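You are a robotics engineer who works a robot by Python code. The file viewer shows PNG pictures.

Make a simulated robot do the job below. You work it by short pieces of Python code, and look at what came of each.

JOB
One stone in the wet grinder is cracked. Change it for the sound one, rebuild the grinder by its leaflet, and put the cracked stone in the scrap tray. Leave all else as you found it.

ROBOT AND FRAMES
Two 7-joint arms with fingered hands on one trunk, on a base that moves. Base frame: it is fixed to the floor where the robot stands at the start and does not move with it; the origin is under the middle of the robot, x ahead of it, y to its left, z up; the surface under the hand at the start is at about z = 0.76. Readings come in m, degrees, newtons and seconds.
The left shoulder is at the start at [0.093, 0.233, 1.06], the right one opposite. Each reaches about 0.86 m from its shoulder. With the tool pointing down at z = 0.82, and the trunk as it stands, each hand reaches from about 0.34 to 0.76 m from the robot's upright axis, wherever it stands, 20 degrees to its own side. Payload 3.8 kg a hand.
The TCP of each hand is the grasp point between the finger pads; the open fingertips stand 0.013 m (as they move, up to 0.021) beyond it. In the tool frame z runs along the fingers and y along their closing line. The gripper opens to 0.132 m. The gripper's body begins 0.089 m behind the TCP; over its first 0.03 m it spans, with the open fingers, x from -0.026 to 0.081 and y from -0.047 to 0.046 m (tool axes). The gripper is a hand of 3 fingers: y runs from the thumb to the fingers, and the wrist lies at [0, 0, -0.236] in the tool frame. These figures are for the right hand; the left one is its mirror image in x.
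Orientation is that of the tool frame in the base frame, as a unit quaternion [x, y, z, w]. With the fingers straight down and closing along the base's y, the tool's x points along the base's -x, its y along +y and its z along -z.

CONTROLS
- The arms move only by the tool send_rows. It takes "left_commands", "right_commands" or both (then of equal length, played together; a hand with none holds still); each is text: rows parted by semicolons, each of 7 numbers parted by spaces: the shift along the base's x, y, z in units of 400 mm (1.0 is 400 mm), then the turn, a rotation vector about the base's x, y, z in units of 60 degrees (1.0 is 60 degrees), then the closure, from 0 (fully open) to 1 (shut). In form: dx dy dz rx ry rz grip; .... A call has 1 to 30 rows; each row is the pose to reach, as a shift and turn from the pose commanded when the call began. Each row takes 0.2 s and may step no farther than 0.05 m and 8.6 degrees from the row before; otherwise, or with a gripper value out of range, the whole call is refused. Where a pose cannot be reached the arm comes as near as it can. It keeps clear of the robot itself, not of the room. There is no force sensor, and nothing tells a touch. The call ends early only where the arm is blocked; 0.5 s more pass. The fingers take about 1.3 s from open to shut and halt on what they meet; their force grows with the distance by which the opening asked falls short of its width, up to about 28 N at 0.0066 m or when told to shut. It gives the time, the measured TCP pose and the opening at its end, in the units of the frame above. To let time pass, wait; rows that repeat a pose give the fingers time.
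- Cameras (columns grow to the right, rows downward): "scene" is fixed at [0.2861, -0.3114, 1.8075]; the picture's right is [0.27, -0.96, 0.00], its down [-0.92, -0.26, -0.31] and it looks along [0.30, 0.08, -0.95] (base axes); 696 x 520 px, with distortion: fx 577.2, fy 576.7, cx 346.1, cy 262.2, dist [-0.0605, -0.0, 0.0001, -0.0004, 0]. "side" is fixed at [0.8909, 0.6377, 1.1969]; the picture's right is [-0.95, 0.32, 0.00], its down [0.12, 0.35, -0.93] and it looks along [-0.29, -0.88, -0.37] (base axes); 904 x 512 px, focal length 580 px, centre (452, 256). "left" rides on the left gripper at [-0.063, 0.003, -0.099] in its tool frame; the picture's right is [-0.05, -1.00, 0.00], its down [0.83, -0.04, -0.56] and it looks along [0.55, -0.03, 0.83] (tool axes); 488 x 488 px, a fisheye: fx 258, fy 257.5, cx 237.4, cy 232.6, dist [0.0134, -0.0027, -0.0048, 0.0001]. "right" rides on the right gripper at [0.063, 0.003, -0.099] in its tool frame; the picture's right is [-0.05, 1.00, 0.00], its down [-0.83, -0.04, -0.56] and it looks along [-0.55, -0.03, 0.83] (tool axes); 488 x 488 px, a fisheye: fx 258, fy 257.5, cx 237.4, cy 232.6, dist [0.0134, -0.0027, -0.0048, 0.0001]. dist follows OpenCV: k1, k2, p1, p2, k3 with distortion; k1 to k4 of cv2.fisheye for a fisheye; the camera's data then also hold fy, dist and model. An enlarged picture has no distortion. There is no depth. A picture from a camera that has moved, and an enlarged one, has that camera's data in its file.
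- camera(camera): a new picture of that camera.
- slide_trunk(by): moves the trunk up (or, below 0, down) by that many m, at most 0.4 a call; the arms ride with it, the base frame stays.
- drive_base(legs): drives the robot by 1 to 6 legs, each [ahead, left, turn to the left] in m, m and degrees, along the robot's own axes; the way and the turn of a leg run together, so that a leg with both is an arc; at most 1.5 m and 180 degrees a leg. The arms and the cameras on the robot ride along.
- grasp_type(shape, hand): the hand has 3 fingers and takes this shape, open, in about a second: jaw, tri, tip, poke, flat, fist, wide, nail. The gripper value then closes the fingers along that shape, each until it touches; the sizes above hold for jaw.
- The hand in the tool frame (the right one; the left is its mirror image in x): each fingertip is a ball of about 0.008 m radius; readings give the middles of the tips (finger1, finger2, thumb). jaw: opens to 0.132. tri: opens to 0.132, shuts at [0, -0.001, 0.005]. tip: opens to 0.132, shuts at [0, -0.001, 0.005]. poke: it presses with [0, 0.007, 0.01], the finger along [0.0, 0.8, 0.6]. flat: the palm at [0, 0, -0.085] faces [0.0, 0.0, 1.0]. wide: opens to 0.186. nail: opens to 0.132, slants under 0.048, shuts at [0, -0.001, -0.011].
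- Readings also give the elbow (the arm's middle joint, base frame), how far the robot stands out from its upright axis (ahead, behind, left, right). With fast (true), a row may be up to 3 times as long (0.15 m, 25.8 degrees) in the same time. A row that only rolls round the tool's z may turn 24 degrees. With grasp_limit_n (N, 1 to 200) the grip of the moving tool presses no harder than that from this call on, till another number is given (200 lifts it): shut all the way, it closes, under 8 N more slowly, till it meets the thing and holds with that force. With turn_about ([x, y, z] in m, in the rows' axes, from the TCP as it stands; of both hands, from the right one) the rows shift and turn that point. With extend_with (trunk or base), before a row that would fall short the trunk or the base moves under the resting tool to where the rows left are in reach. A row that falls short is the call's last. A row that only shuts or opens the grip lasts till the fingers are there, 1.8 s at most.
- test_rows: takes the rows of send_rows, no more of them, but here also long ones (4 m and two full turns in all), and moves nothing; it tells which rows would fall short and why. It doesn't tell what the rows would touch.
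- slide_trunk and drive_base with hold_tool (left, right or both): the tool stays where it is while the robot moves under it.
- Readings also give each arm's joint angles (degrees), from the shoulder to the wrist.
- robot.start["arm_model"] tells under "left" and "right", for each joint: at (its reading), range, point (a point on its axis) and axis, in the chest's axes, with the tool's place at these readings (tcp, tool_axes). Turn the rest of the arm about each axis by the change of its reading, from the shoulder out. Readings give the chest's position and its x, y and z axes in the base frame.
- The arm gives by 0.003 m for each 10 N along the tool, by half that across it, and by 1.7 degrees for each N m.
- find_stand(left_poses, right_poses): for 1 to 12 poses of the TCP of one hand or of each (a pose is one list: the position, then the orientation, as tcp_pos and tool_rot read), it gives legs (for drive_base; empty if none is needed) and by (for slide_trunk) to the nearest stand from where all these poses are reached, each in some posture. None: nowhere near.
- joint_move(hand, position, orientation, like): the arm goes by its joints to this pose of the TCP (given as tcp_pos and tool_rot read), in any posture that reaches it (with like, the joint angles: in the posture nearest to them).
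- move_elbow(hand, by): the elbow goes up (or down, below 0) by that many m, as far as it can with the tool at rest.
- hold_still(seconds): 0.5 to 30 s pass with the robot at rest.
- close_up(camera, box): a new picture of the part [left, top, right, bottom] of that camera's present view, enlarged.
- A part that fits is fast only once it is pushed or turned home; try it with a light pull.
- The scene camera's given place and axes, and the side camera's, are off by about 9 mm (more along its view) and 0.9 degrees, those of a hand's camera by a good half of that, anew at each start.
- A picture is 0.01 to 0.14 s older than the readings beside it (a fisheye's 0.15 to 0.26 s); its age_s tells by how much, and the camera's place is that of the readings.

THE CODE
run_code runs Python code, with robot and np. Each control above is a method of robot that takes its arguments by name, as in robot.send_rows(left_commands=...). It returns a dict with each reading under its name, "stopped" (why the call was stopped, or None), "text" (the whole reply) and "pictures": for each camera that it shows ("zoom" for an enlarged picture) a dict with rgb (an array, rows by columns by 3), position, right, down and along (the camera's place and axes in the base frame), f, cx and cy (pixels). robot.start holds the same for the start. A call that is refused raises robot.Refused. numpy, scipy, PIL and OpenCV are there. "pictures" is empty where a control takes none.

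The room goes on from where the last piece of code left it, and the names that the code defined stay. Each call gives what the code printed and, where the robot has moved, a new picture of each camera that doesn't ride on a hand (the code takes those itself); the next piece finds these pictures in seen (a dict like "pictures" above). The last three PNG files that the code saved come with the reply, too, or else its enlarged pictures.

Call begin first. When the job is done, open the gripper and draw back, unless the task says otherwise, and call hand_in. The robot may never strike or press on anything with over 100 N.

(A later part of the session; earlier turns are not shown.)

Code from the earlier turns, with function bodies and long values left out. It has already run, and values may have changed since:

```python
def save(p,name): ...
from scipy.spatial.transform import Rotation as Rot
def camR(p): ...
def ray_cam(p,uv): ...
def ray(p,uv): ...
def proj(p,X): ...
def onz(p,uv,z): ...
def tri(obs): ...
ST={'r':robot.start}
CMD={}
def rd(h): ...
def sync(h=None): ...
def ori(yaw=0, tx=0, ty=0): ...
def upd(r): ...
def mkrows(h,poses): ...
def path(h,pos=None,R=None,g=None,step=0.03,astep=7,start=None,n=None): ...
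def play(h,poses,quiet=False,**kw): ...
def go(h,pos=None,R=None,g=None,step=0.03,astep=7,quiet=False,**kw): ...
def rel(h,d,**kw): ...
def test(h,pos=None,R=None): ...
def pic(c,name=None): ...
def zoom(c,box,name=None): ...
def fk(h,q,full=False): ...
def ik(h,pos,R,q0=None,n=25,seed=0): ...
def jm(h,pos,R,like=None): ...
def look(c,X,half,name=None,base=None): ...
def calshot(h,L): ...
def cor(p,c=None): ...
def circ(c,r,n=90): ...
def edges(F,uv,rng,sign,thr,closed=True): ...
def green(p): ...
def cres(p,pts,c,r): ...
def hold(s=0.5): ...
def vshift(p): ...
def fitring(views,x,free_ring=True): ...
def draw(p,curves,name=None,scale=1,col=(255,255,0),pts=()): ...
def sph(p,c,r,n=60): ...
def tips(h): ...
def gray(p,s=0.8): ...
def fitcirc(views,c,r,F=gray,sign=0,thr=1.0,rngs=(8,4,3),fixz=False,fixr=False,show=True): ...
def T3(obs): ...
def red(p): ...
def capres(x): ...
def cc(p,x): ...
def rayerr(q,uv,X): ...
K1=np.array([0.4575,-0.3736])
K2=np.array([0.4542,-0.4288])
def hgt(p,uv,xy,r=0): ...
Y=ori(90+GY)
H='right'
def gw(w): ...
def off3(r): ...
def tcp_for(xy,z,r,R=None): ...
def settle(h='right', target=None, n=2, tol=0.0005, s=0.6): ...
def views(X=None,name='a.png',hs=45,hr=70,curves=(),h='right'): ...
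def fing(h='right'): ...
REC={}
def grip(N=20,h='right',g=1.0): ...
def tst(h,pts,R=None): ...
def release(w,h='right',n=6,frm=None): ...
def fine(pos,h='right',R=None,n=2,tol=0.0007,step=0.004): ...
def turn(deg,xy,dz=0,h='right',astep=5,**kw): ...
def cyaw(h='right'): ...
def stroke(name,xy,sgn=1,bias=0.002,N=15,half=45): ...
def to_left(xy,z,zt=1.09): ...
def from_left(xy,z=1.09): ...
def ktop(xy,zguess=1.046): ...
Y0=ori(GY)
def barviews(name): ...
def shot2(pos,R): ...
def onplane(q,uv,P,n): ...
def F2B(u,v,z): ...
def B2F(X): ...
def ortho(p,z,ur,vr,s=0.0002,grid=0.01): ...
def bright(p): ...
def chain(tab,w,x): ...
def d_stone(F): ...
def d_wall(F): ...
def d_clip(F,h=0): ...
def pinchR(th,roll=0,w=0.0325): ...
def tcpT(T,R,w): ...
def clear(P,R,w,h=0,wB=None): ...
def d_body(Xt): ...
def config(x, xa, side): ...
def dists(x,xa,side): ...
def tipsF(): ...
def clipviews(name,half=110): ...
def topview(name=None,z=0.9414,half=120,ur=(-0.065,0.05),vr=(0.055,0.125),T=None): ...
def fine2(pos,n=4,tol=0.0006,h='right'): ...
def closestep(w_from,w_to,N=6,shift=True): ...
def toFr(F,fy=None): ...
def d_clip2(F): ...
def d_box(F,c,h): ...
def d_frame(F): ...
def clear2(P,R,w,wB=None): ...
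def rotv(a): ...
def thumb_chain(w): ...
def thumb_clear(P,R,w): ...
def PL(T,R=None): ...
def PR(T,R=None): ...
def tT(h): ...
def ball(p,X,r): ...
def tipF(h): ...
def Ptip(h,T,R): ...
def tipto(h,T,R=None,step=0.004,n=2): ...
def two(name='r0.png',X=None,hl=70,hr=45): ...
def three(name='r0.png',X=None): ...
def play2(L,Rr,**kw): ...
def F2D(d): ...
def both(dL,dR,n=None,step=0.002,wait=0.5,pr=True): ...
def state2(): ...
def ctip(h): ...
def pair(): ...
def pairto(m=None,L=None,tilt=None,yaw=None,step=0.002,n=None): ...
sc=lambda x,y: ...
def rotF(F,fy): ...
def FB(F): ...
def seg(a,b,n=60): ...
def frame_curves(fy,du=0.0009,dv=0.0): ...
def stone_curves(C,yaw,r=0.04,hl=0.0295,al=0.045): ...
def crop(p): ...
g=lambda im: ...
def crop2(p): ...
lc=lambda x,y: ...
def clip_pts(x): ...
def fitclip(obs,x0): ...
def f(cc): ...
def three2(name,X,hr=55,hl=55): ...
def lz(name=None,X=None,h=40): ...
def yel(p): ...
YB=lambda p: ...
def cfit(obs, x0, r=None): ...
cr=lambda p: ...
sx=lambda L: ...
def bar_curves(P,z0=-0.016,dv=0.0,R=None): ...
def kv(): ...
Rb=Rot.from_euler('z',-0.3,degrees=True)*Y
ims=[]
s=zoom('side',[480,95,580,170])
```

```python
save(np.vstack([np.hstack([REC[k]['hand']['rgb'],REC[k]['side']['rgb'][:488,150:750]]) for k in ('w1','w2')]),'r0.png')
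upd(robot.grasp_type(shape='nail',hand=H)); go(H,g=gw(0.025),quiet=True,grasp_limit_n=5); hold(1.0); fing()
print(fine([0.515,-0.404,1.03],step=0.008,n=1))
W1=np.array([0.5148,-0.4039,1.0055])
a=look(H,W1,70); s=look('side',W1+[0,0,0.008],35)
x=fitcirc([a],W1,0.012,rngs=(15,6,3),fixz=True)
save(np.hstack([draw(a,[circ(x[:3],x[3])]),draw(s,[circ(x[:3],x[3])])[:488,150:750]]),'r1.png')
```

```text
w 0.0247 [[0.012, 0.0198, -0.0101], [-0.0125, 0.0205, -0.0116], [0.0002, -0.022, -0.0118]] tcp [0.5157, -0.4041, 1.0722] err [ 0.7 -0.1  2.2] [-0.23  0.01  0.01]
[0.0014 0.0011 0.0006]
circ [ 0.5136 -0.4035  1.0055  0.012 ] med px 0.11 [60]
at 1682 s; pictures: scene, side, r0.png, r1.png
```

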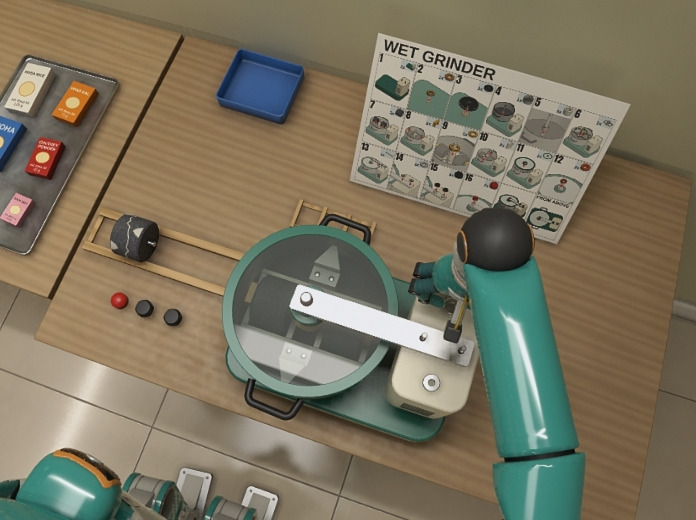

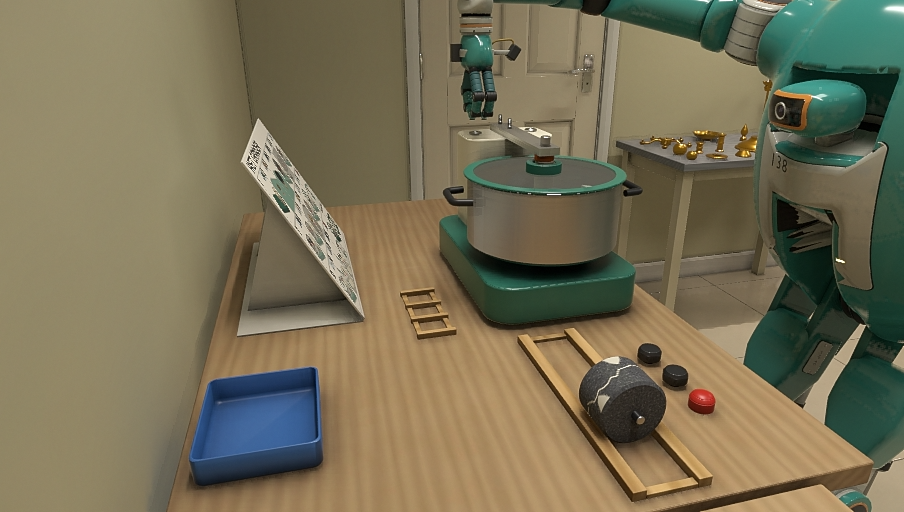

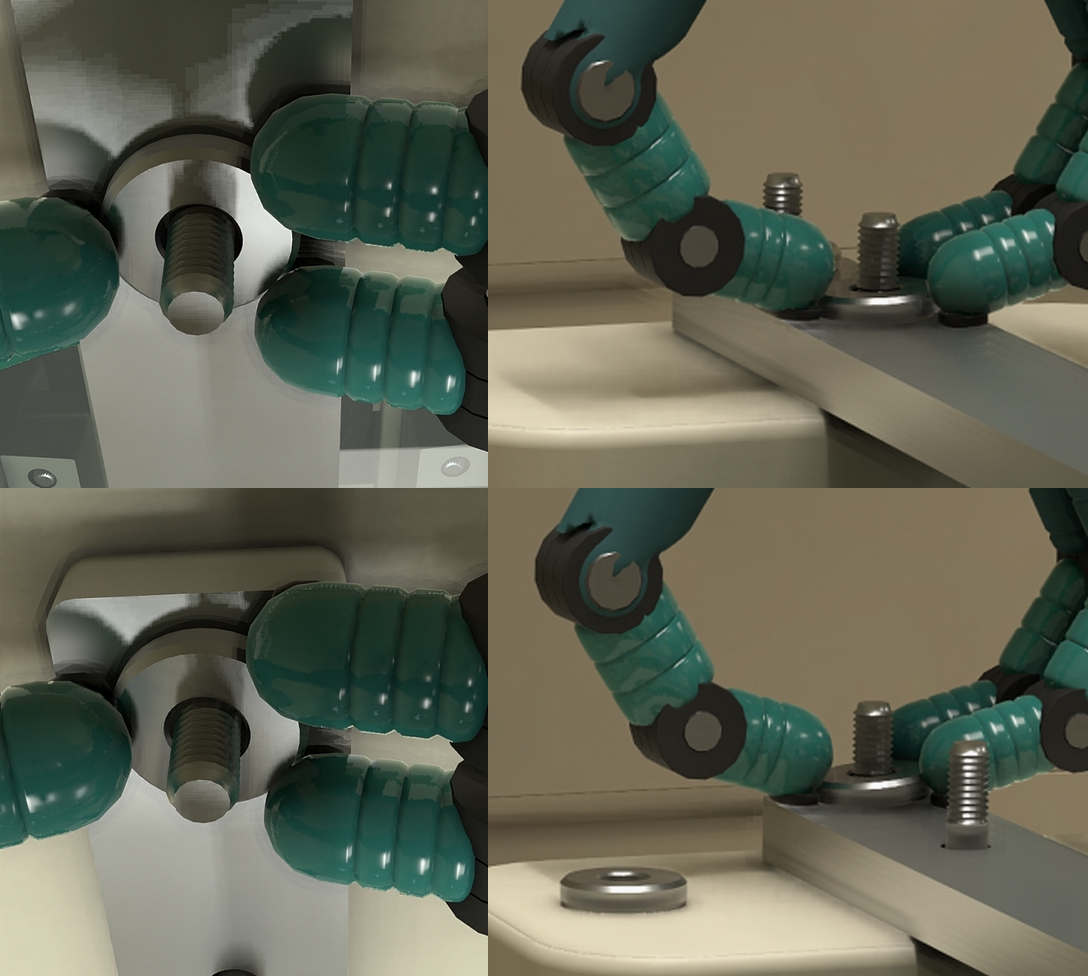

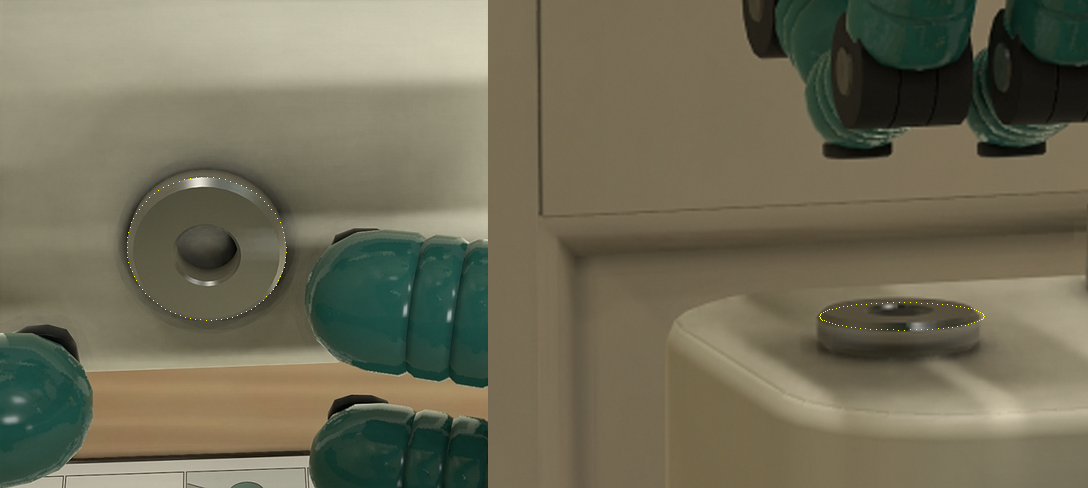

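```python
def pickwasher(xy,name):
    T=tcp_for(np.array(xy),1.008,0.012,Y0); print(T, fine(T,step=0.004,n=2))
    go(H,CMD[H][0]+[0,0,1.0022-rd(H)[0][2]],step=0.0012,quiet=True); hold(0.6); fing()
    s0=look('side',np.r_[xy,1.01],35); a0=look(H,np.r_[xy,1.005],70)
    go(H,g=1.0,quiet=True,grasp_limit_n=5); hold(1.0); fing()
    rel(H,[0,0,0.008],step=0.002,quiet=True); rel(H,[0,0,0.008],step=0.004,quiet=True); hold(0.6); fing()
    s1=look('side',rd(H)[0]+[0,0,0.005],35); a1=look(H,rd(H)[0]+[0,0,0.003],70)
    save(np.vstack([np.hstack([g(a0['rgb']),g(s0['rgb'][:488,150:750])]),np.hstack([g(a1['rgb']),g(s1['rgb'][:488,150:750])])]),name)
pickwasher((0.5138,-0.4035),'r1.png')
```

```text
[ 0.5137 -0.405   1.008 ] [0.0013 0.0014 0.0024]
w 0.0252 [[0.0115, 0.0196, -0.0102], [-0.0125, 0.0205, -0.0116], [0.0008, -0.0209, -0.0119]] tcp [0.5136, -0.4049, 1.0007] err [-0.2 -1.2  3.5] [-0.12 -0.11  0.13]
w 0.0146 [[0.0126, 0.0134, -0.0103], [-0.0118, 0.0146, -0.0114], [-0.0001, -0.0174, -0.0112]] tcp [0.5136, -0.4047, 1.0007] err [-0.2 -1.   3.5] [-0.12 -0.11  0.13]
w 0.0143 [[0.0116, 0.0129, -0.0102], [-0.0118, 0.0146, -0.0114], [-0.0001, -0.0174, -0.0112]] tcp [0.5143, -0.4047, 1.0161] err [ 0.5 -1.   2.9] [-0.12 -0.11  0.13]
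at 1694 s; pictures: scene, side, r1.png
```

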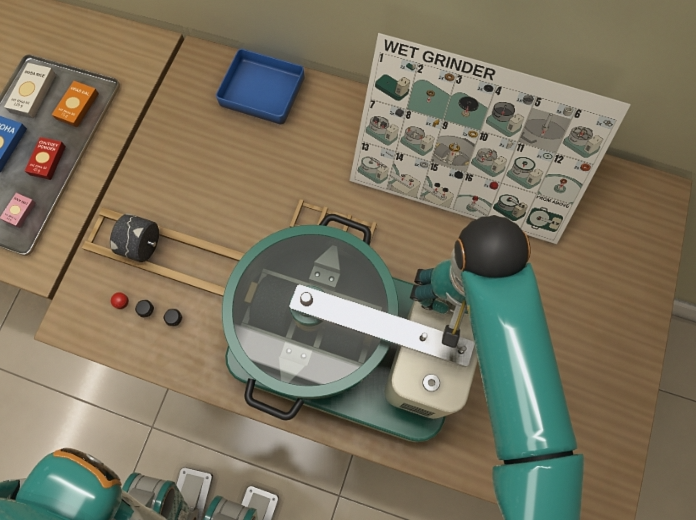

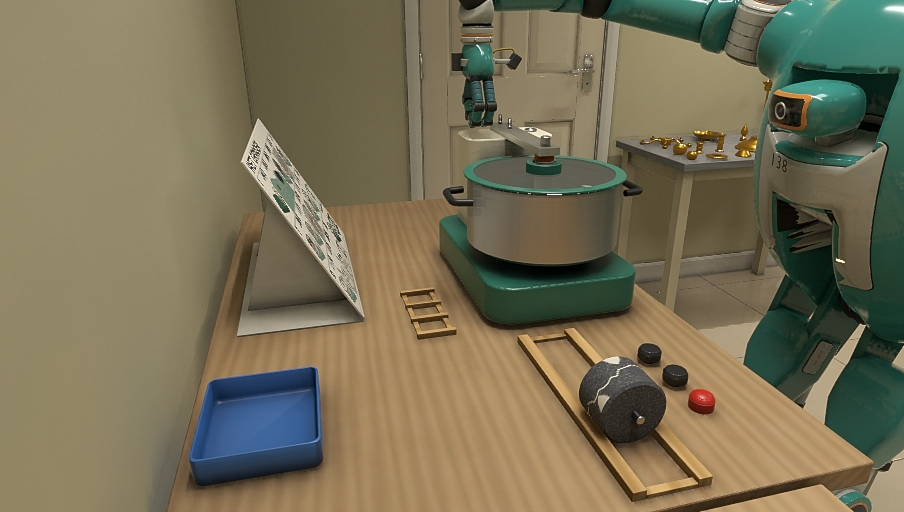

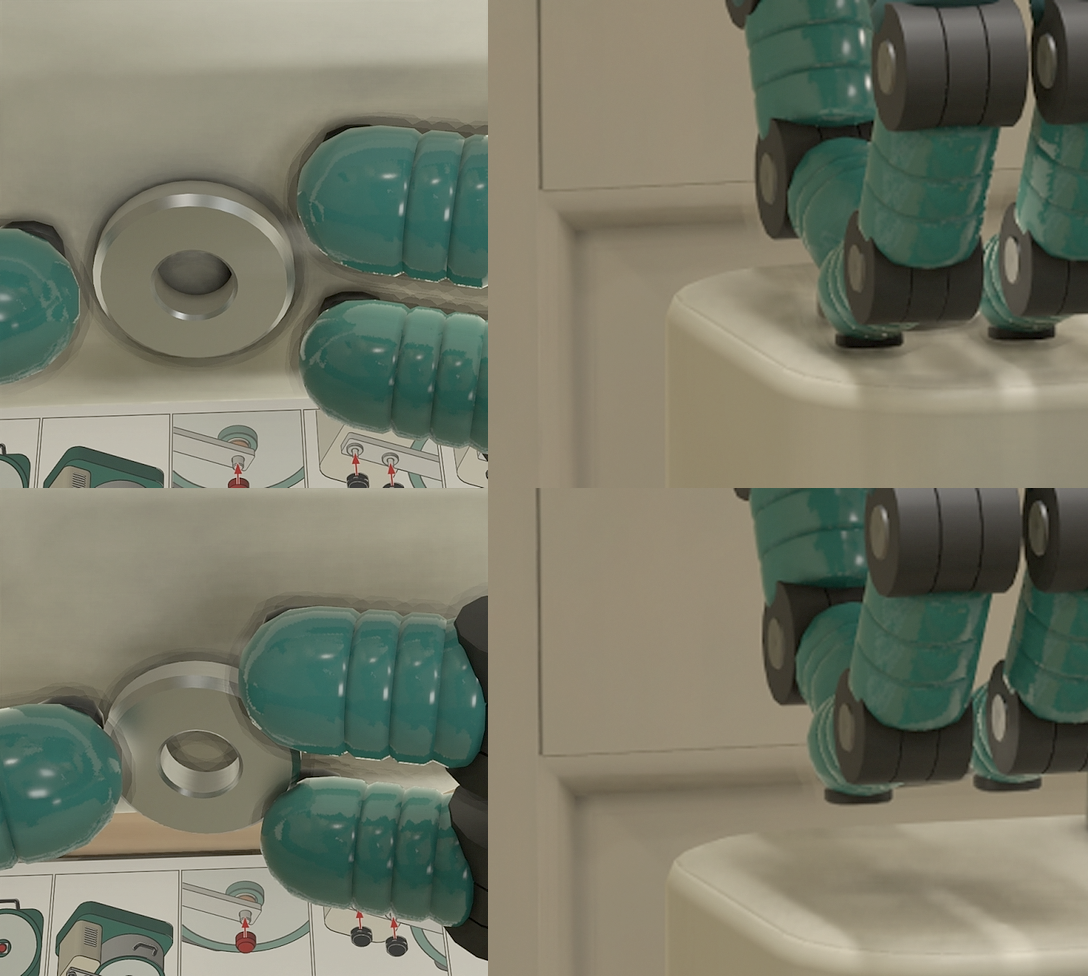

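```python
def washer_over(K,name):
    go(H,[CMD[H][0][0],CMD[H][0][1],1.06],step=0.008,quiet=True)
    go(H,np.r_[K[:2],1.06],Y,step=0.012,astep=6,quiet=True)
    print(fine(tcp_for(K[:2],1.038,0.012),step=0.004,n=2)); fing()
    return wview(K,name)
def wview(K,name):
    s=look('side',np.r_[K[:2],1.033],30); a=look(H,np.r_[K[:2],rd(H)[0][2]],55)
    save(np.hstack([g(a['rgb']),g(s['rgb'][:488,150:750])]),name); return a,s
a,s=washer_over(K1,'r1.png')
```

```text
[-0.0011 -0.      0.0001]
w 0.0136 [[0.0116, 0.0129, -0.0102], [-0.0118, 0.0146, -0.0114], [-0.0001, -0.0174, -0.0112]] tcp [0.4579, -0.3737, 1.0381] err [ 0.9 -0.7  1.5] [ 0.15 -0.33  0.21]
at 1703 s; pictures: scene, side, r1.png
```

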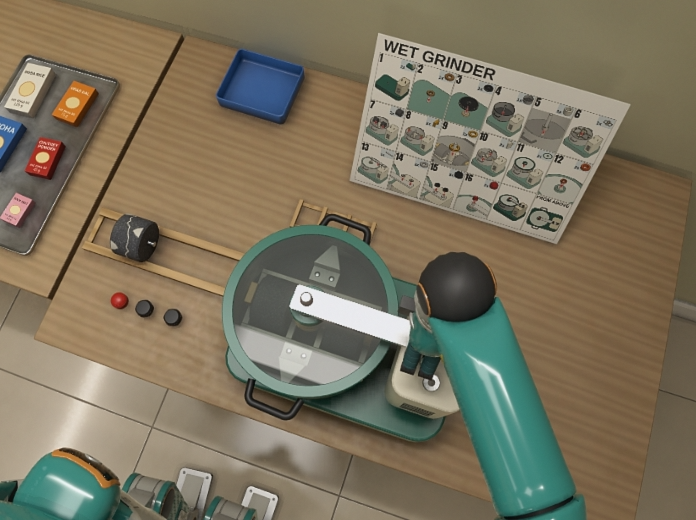

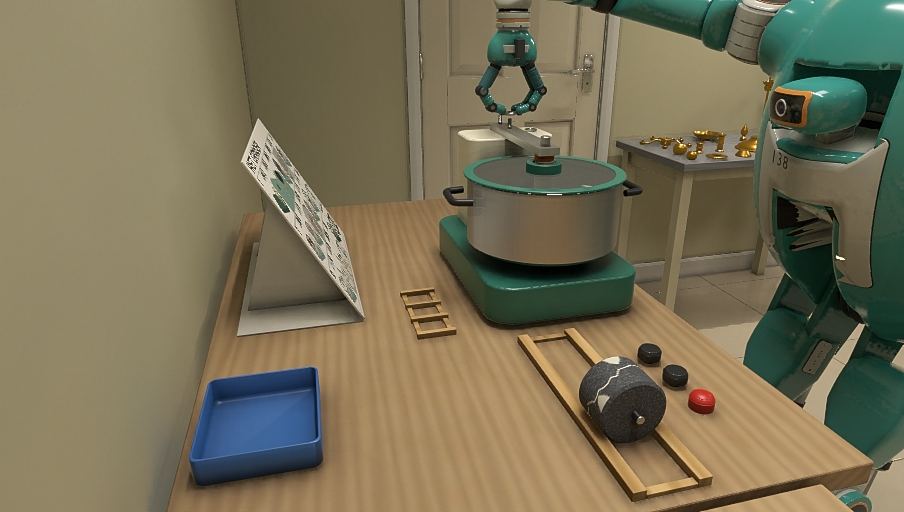

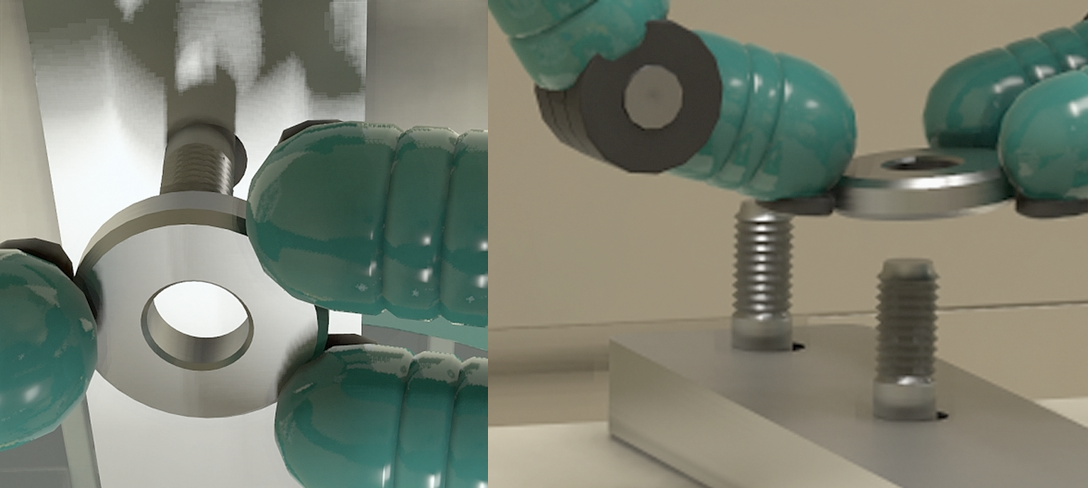

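```python
rel(H,F2D([0.0006,-0.0016,-0.005]),step=0.001,quiet=True); hold(0.6); fing()
a,s=wview(K1,'r1.png')
```

```text
w 0.0136 [[0.0116, 0.0129, -0.0102], [-0.0118, 0.0146, -0.0114], [-0.0001, -0.0174, -0.0112]] tcp [0.4571, -0.3751, 1.0339] err [-0.4 -0.4  2.3] [ 0.15 -0.33  0.21]
at 1705 s; pictures: scene, side, r1.png
```

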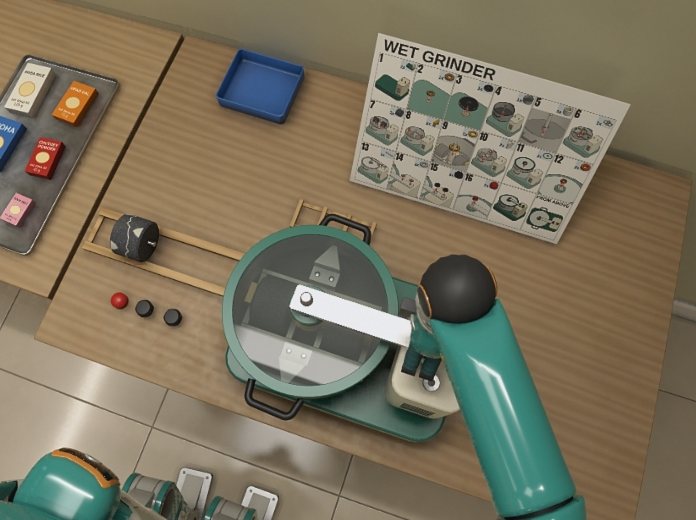

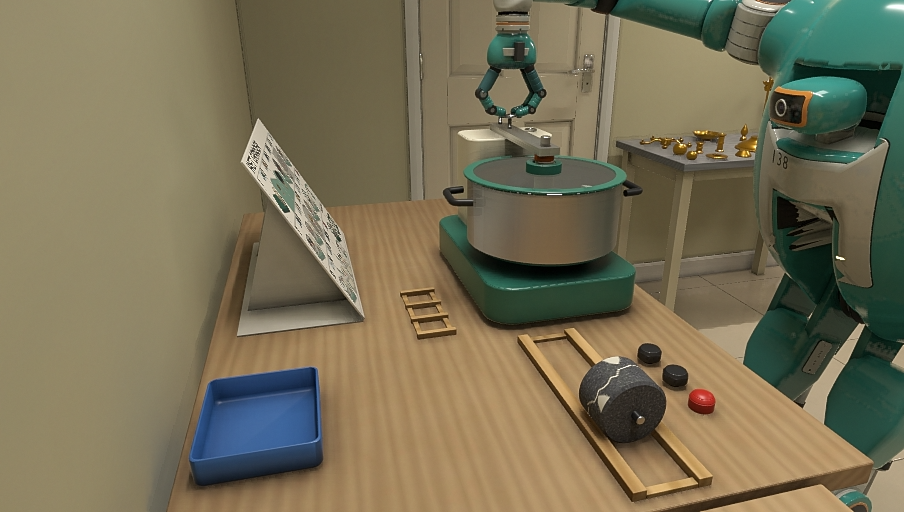

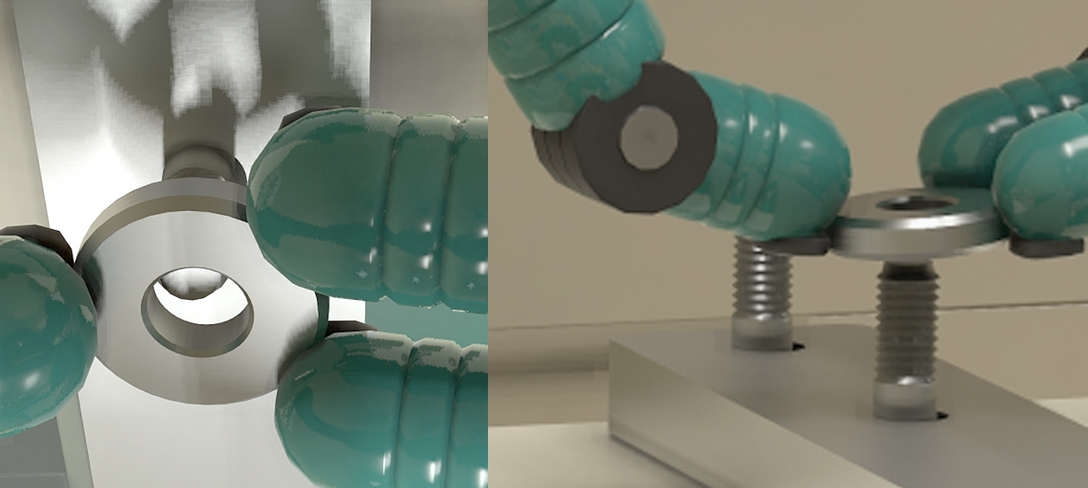

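```python
rel(H,F2D([0.0008,-0.0002,0]),quiet=True); rel(H,[0,0,-0.006],step=0.001,quiet=True); hold(0.6); fing()
a,s=wview(K1,'r1.png')
```

```text
w 0.0136 [[0.0116, 0.0129, -0.0102], [-0.0118, 0.0146, -0.0114], [-0.0001, -0.0174, -0.0112]] tcp [0.4588, -0.3752, 1.0272] err [ 0.5 -0.3  1.6] [ 0.16 -0.17  0.21]
at 1708 s; pictures: scene, side, r1.png
```

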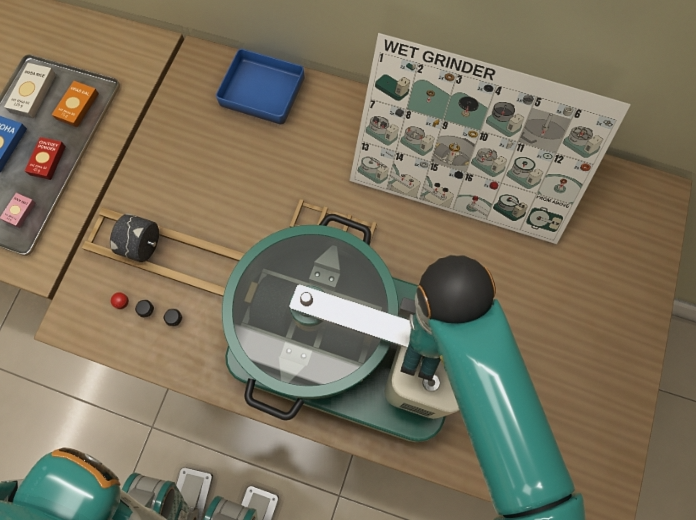

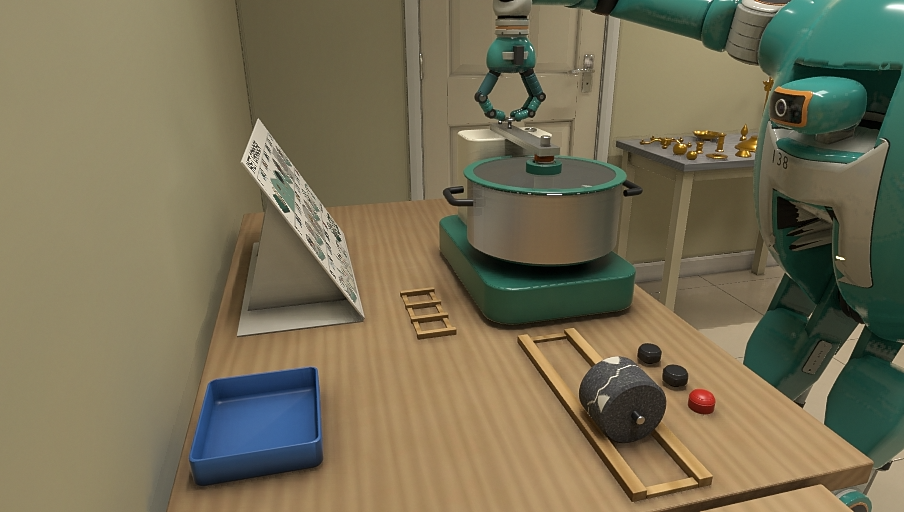

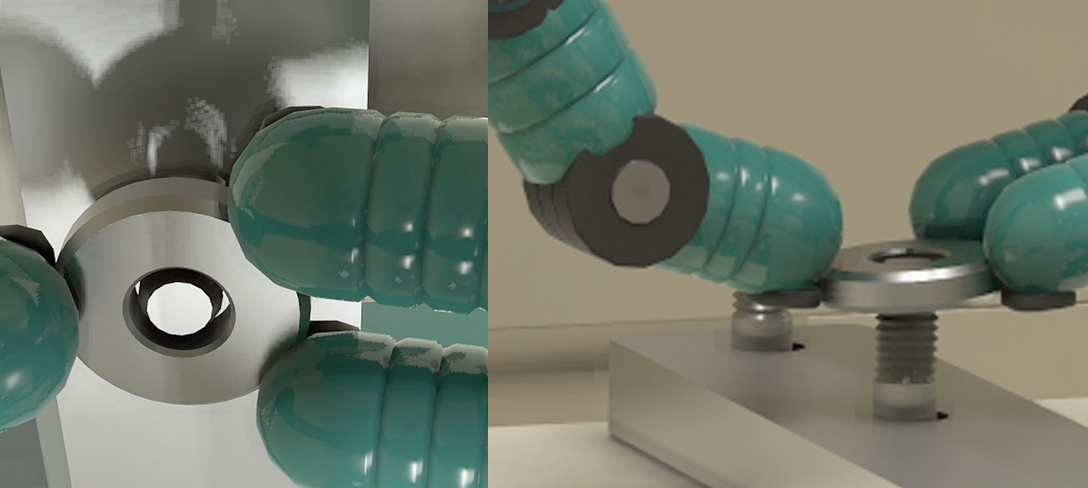

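```python
rel(H,[0,0,-0.0125],step=0.0012,quiet=True); hold(0.6); fing()
release(0.028,n=6)
s=look('side',np.r_[K1[:2],1.025],30)
rel(H,[0,0,0.045],step=0.006,quiet=True); hold(0.5)
s2=look('side',np.r_[K1[:2],1.025],30)
save(np.hstack([g(s['rgb'][:,200:750]),g(s2['rgb'][:,200:750])]),'r0.png')
go(H,[0.402,-0.398,1.06],Y0,g=gw(0.025),step=0.02,quiet=True)
print(fine([0.402,-0.398,1.03],step=0.008,n=1))
W2=np.array([0.4017,-0.3965,1.0055]); a=look(H,W2,70); x=fitcirc([a],W2,0.012,rngs=(20,6,3),fixz=True)
draw(a,[circ(x[:3],x[3])],'r1.png');
```

```text
w 0.0136 [[0.0116, 0.0129, -0.0102], [-0.0118, 0.0146, -0.0114], [-0.0001, -0.0174, -0.0112]] tcp [0.4584, -0.3752, 1.0152] err [ 0.1 -0.3  2.1] [ 0.15 -0.33  0.21]
[ 0.0005 -0.0017  0.0003]
circ [ 0.4025 -0.3985  1.0055  0.0122] med px 0.66 [52]
at 1722 s; pictures: scene, side, r0.png, r1.png
```

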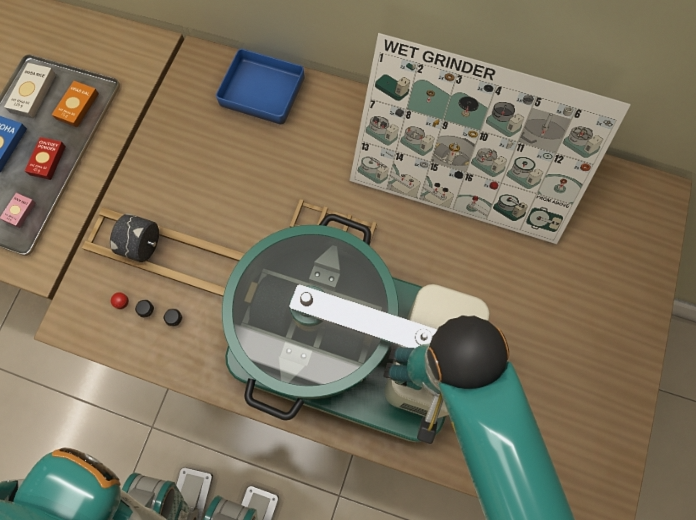

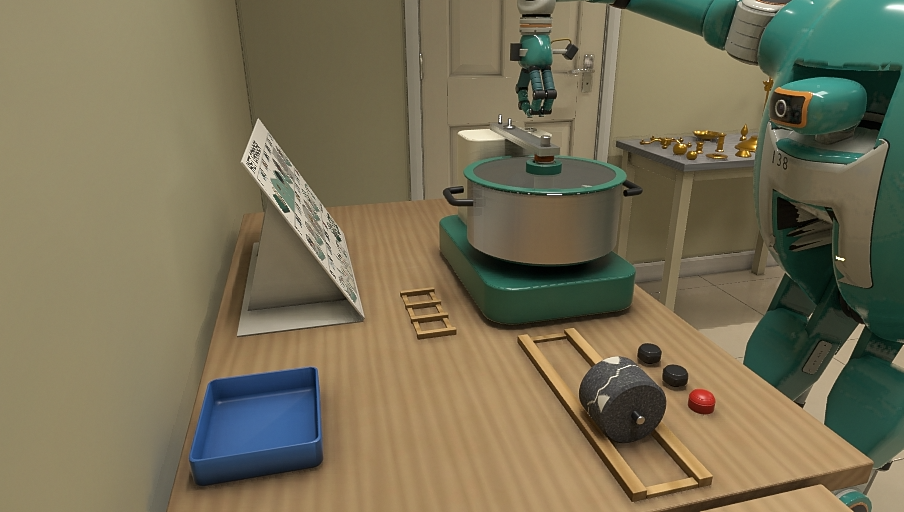

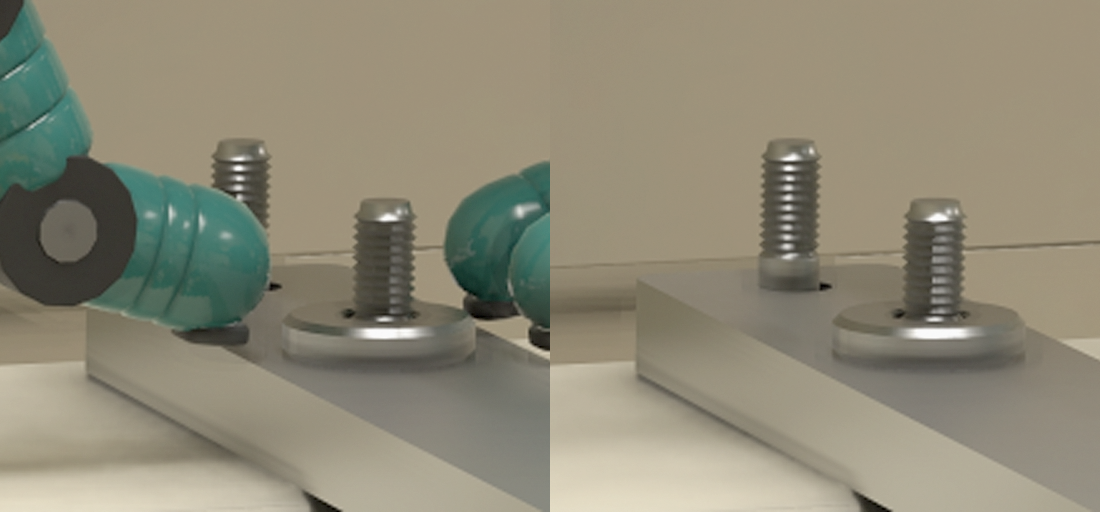

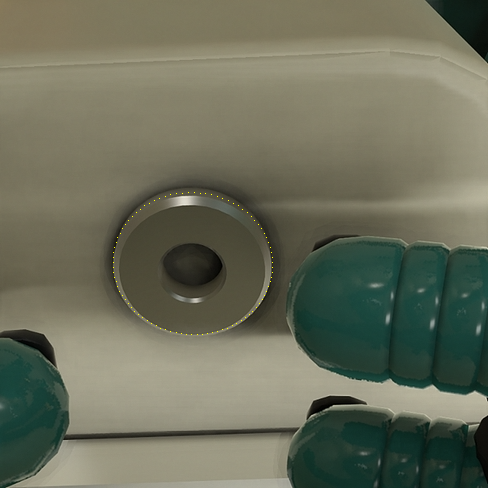

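```python
pickwasher((0.4027,-0.3982),'r0.png')
if ST['r']['right_gripper_width']>0.008:
    a,s=washer_over(K2[:2]+np.array([0.0003,-0.0015]),'r1.png')
```

```text
[ 0.4026 -0.3997  1.008 ] [0.0003 0.0001 0.0001]
w 0.0255 [[0.012, 0.0215, -0.0109], [-0.0115, 0.0207, -0.0108], [-0.0001, -0.0211, -0.0122]] tcp [0.4032, -0.3995, 1.0033] err [ 0.1 -0.7  3.9] [-0.23 -0.11  0.13]
w 0.0146 [[0.0131, 0.015, -0.011], [-0.012, 0.0143, -0.0103], [0.0006, -0.0177, -0.0122]] tcp [0.4032, -0.3995, 1.0033] err [ 0.1 -0.7  3.9] [-0.23 -0.11  0.13]
w 0.0146 [[0.0131, 0.015, -0.011], [-0.012, 0.0143, -0.0103], [0.0006, -0.0177, -0.0122]] tcp [0.4039, -0.3998, 1.0186] err [ 0.8 -1.   3.2] [-0.12 -0.11  0.01]
[ 0.0004 -0.0003  0.0015]
w 0.0141 [[0.0123, 0.0152, -0.0096], [-0.0118, 0.0157, -0.0099], [-0.0006, -0.0166, -0.0118]] tcp [0.4564, -0.4307, 1.0395] err [ 0.2 -0.7  3.2] [ 0.16 -0.   -0.04]
at 1743 s; pictures: scene, side, r0.png, r1.png
```

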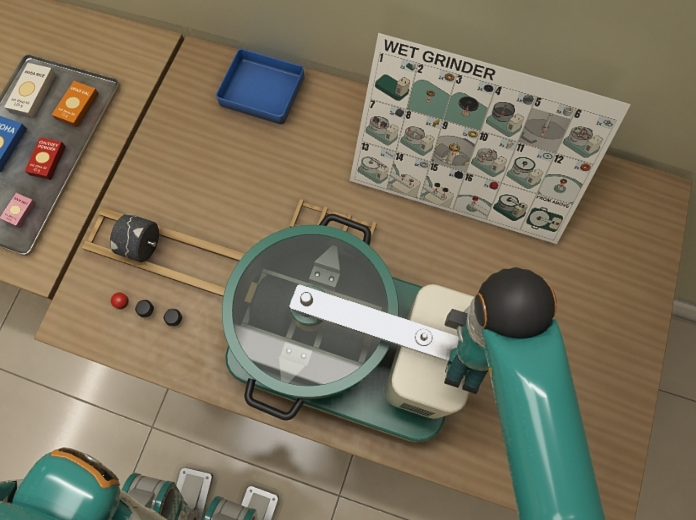

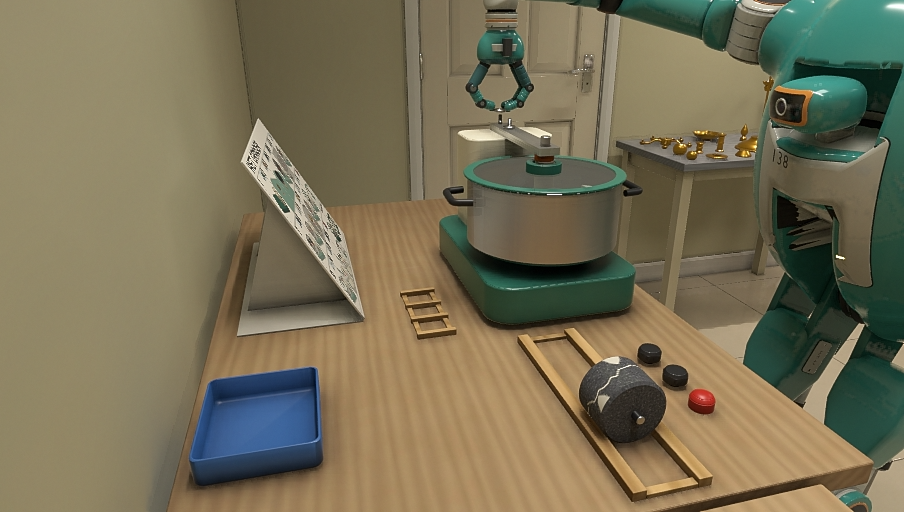

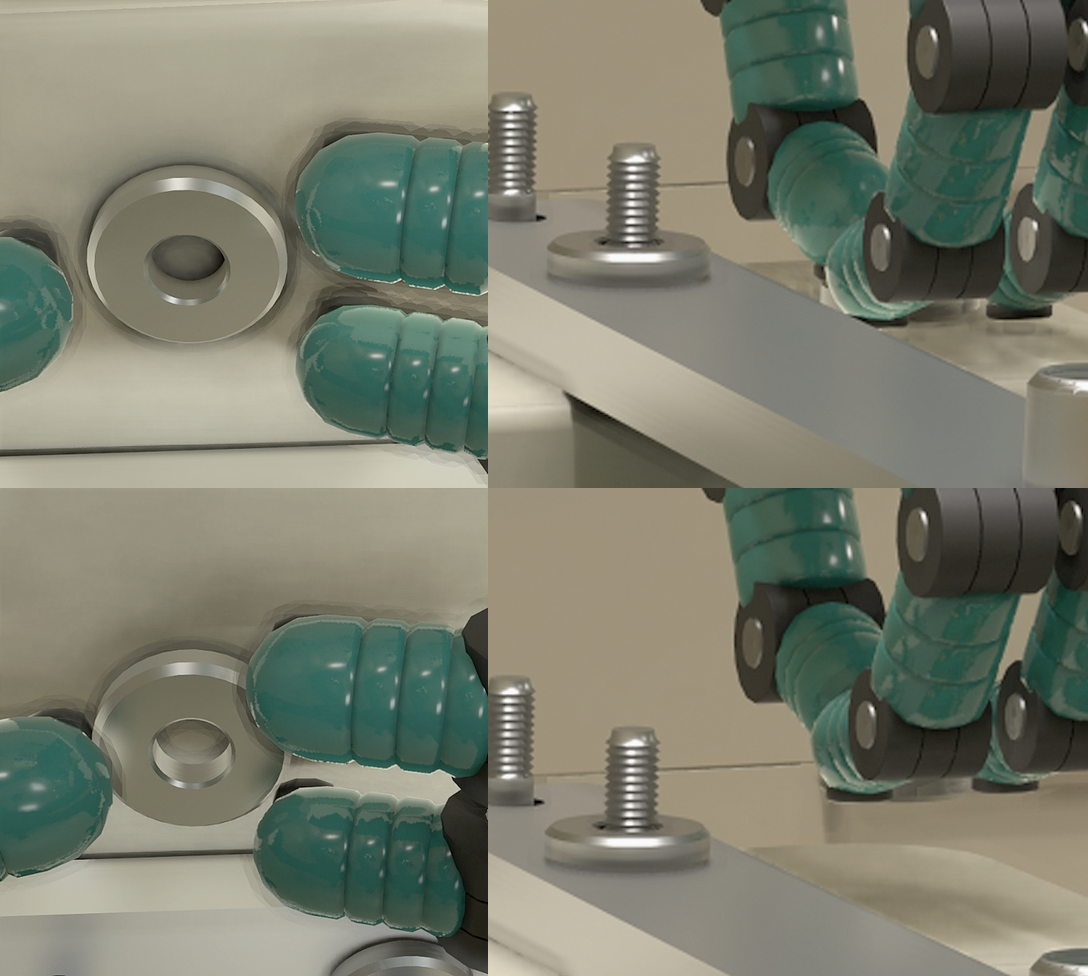

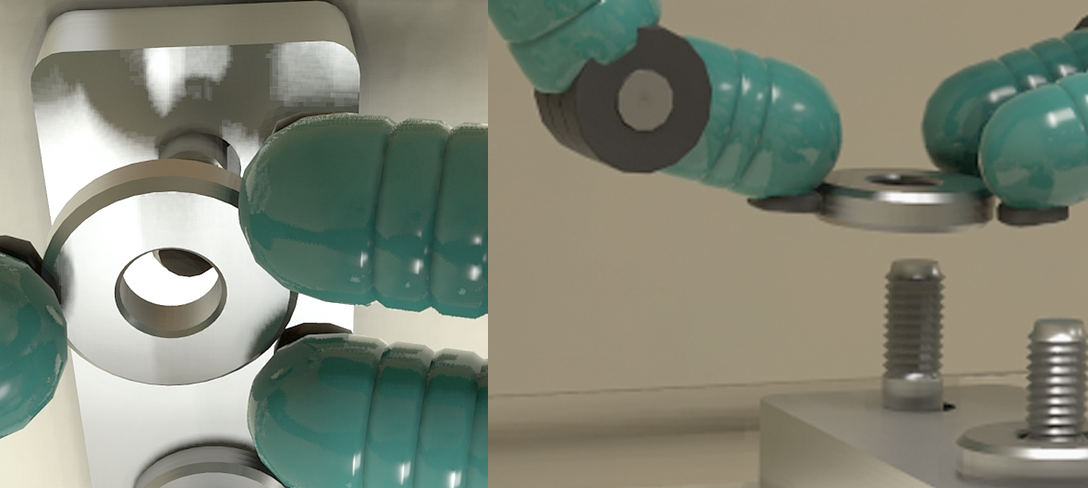

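```python
rel(H,F2D([-0.0014,0.0009,-0.0035]),step=0.001,quiet=True); hold(0.6); fing()
a,s=wview(K2,'r1.png')
```

```text
w 0.0143 [[0.0123, 0.0152, -0.0096], [-0.0118, 0.0157, -0.0099], [0.0002, -0.0184, -0.0121]] tcp [0.4553, -0.43, 1.0331] err [ 0.4 -1.   0.3] [ 0.16 -0.   -0.04]
at 1745 s; pictures: scene, side, r1.png
```

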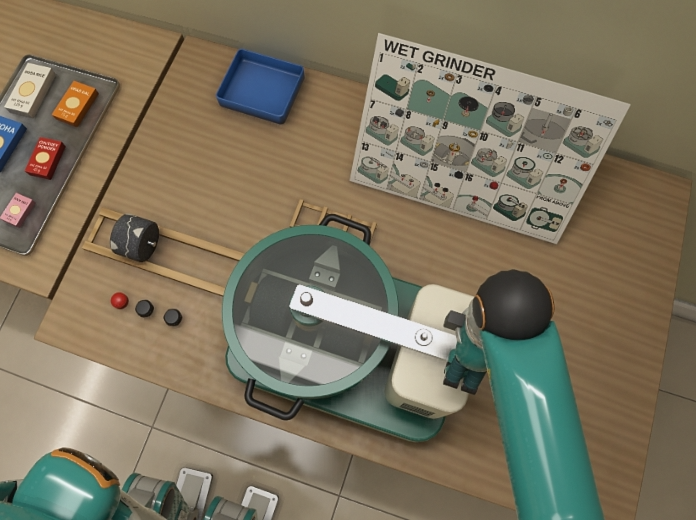

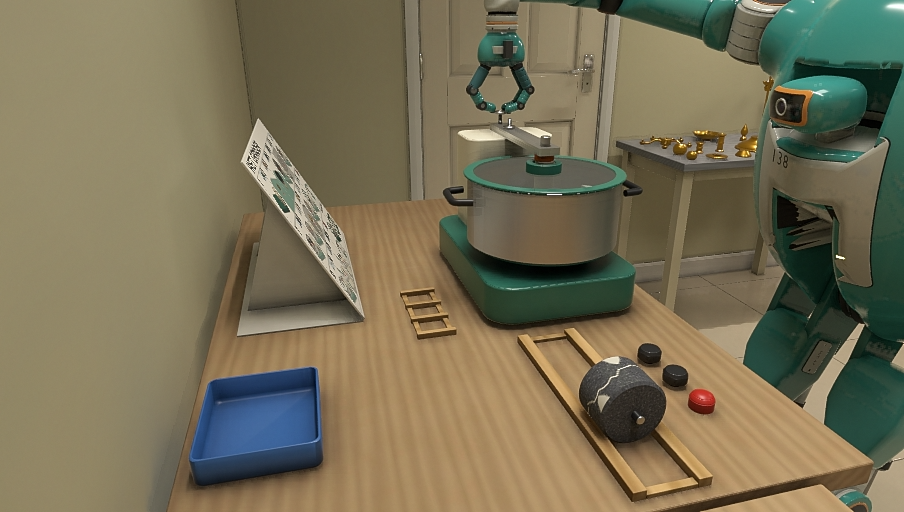

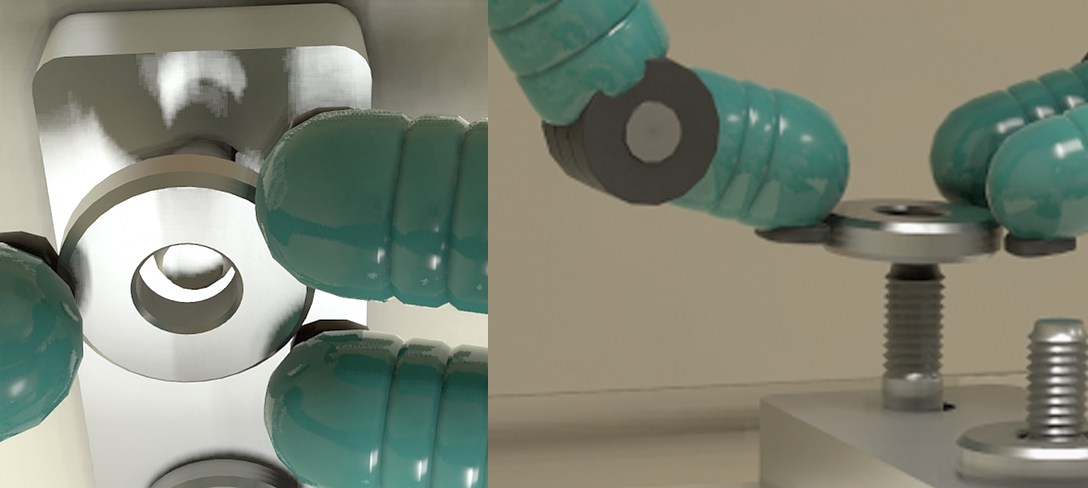

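```python
rel(H,F2D([-0.0006,0.0003,0]),quiet=True); rel(H,[0,0,-0.0055],step=0.001,quiet=True); hold(0.6); fing()
a,s=wview(K2,'r1.png')
```

```text
w 0.0142 [[0.0128, 0.0147, -0.0106], [-0.0129, 0.0138, -0.0108], [0.0007, -0.0177, -0.0109]] tcp [0.4551, -0.4292, 1.0285] err [ 0.8 -0.5  1.2] [ 0.16 -0.   -0.04]
at 1747 s; pictures: scene, side, r1.png
```

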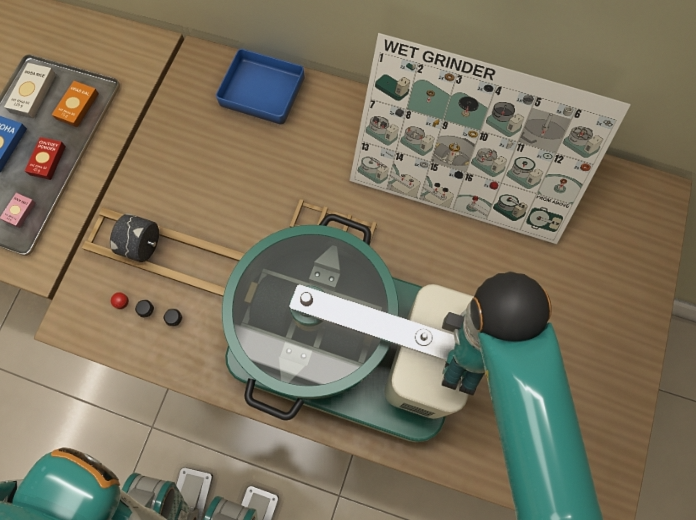

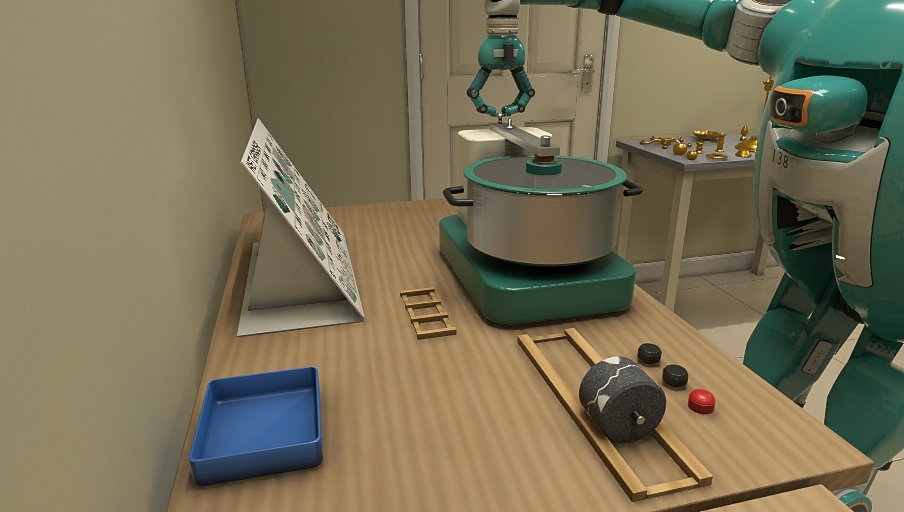

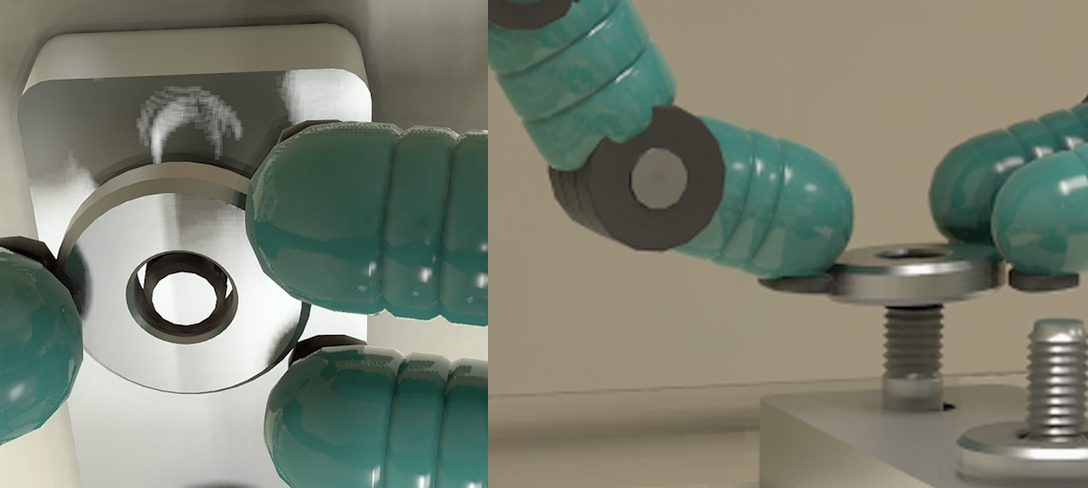

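```python
rel(H,[0,0,-0.0135],step=0.0012,quiet=True); hold(0.6); fing()
release(0.028,n=6)
rel(H,[0,0,0.06],step=0.008,quiet=True); hold(0.5)
s2=look('side',np.r_[(K1[:2]+K2[:2])/2,1.022],30); save(g(s2['rgb']),'r0.png')
upd(robot.grasp_type(shape='jaw',hand=H)); go(H,g=gw(0.05),quiet=True,grasp_limit_n=15)
to_left((0.4275,0.06),0.80); hold(0.6)
KN2=np.array([0.4265,0.06,0.779]); a=look(H,KN2,70); s=look('side',KN2,35)
save(np.hstack([g(draw(a,[circ(KN2,0.016),circ(KN2,0.013)])),g(draw(s,[circ(KN2,0.016),circ(KN2,0.013)])[:488,150:750])]),'r1.png')
```

```text
w 0.0136 [[0.0128, 0.0147, -0.0106], [-0.0119, 0.0153, -0.0106], [0.0007, -0.0177, -0.0109]] tcp [0.4548, -0.4289, 1.0156] err [ 0.5 -0.2  1.8] [ 0.16 -0.   -0.04]
at 1766 s; pictures: scene, side, r0.png, r1.png
```

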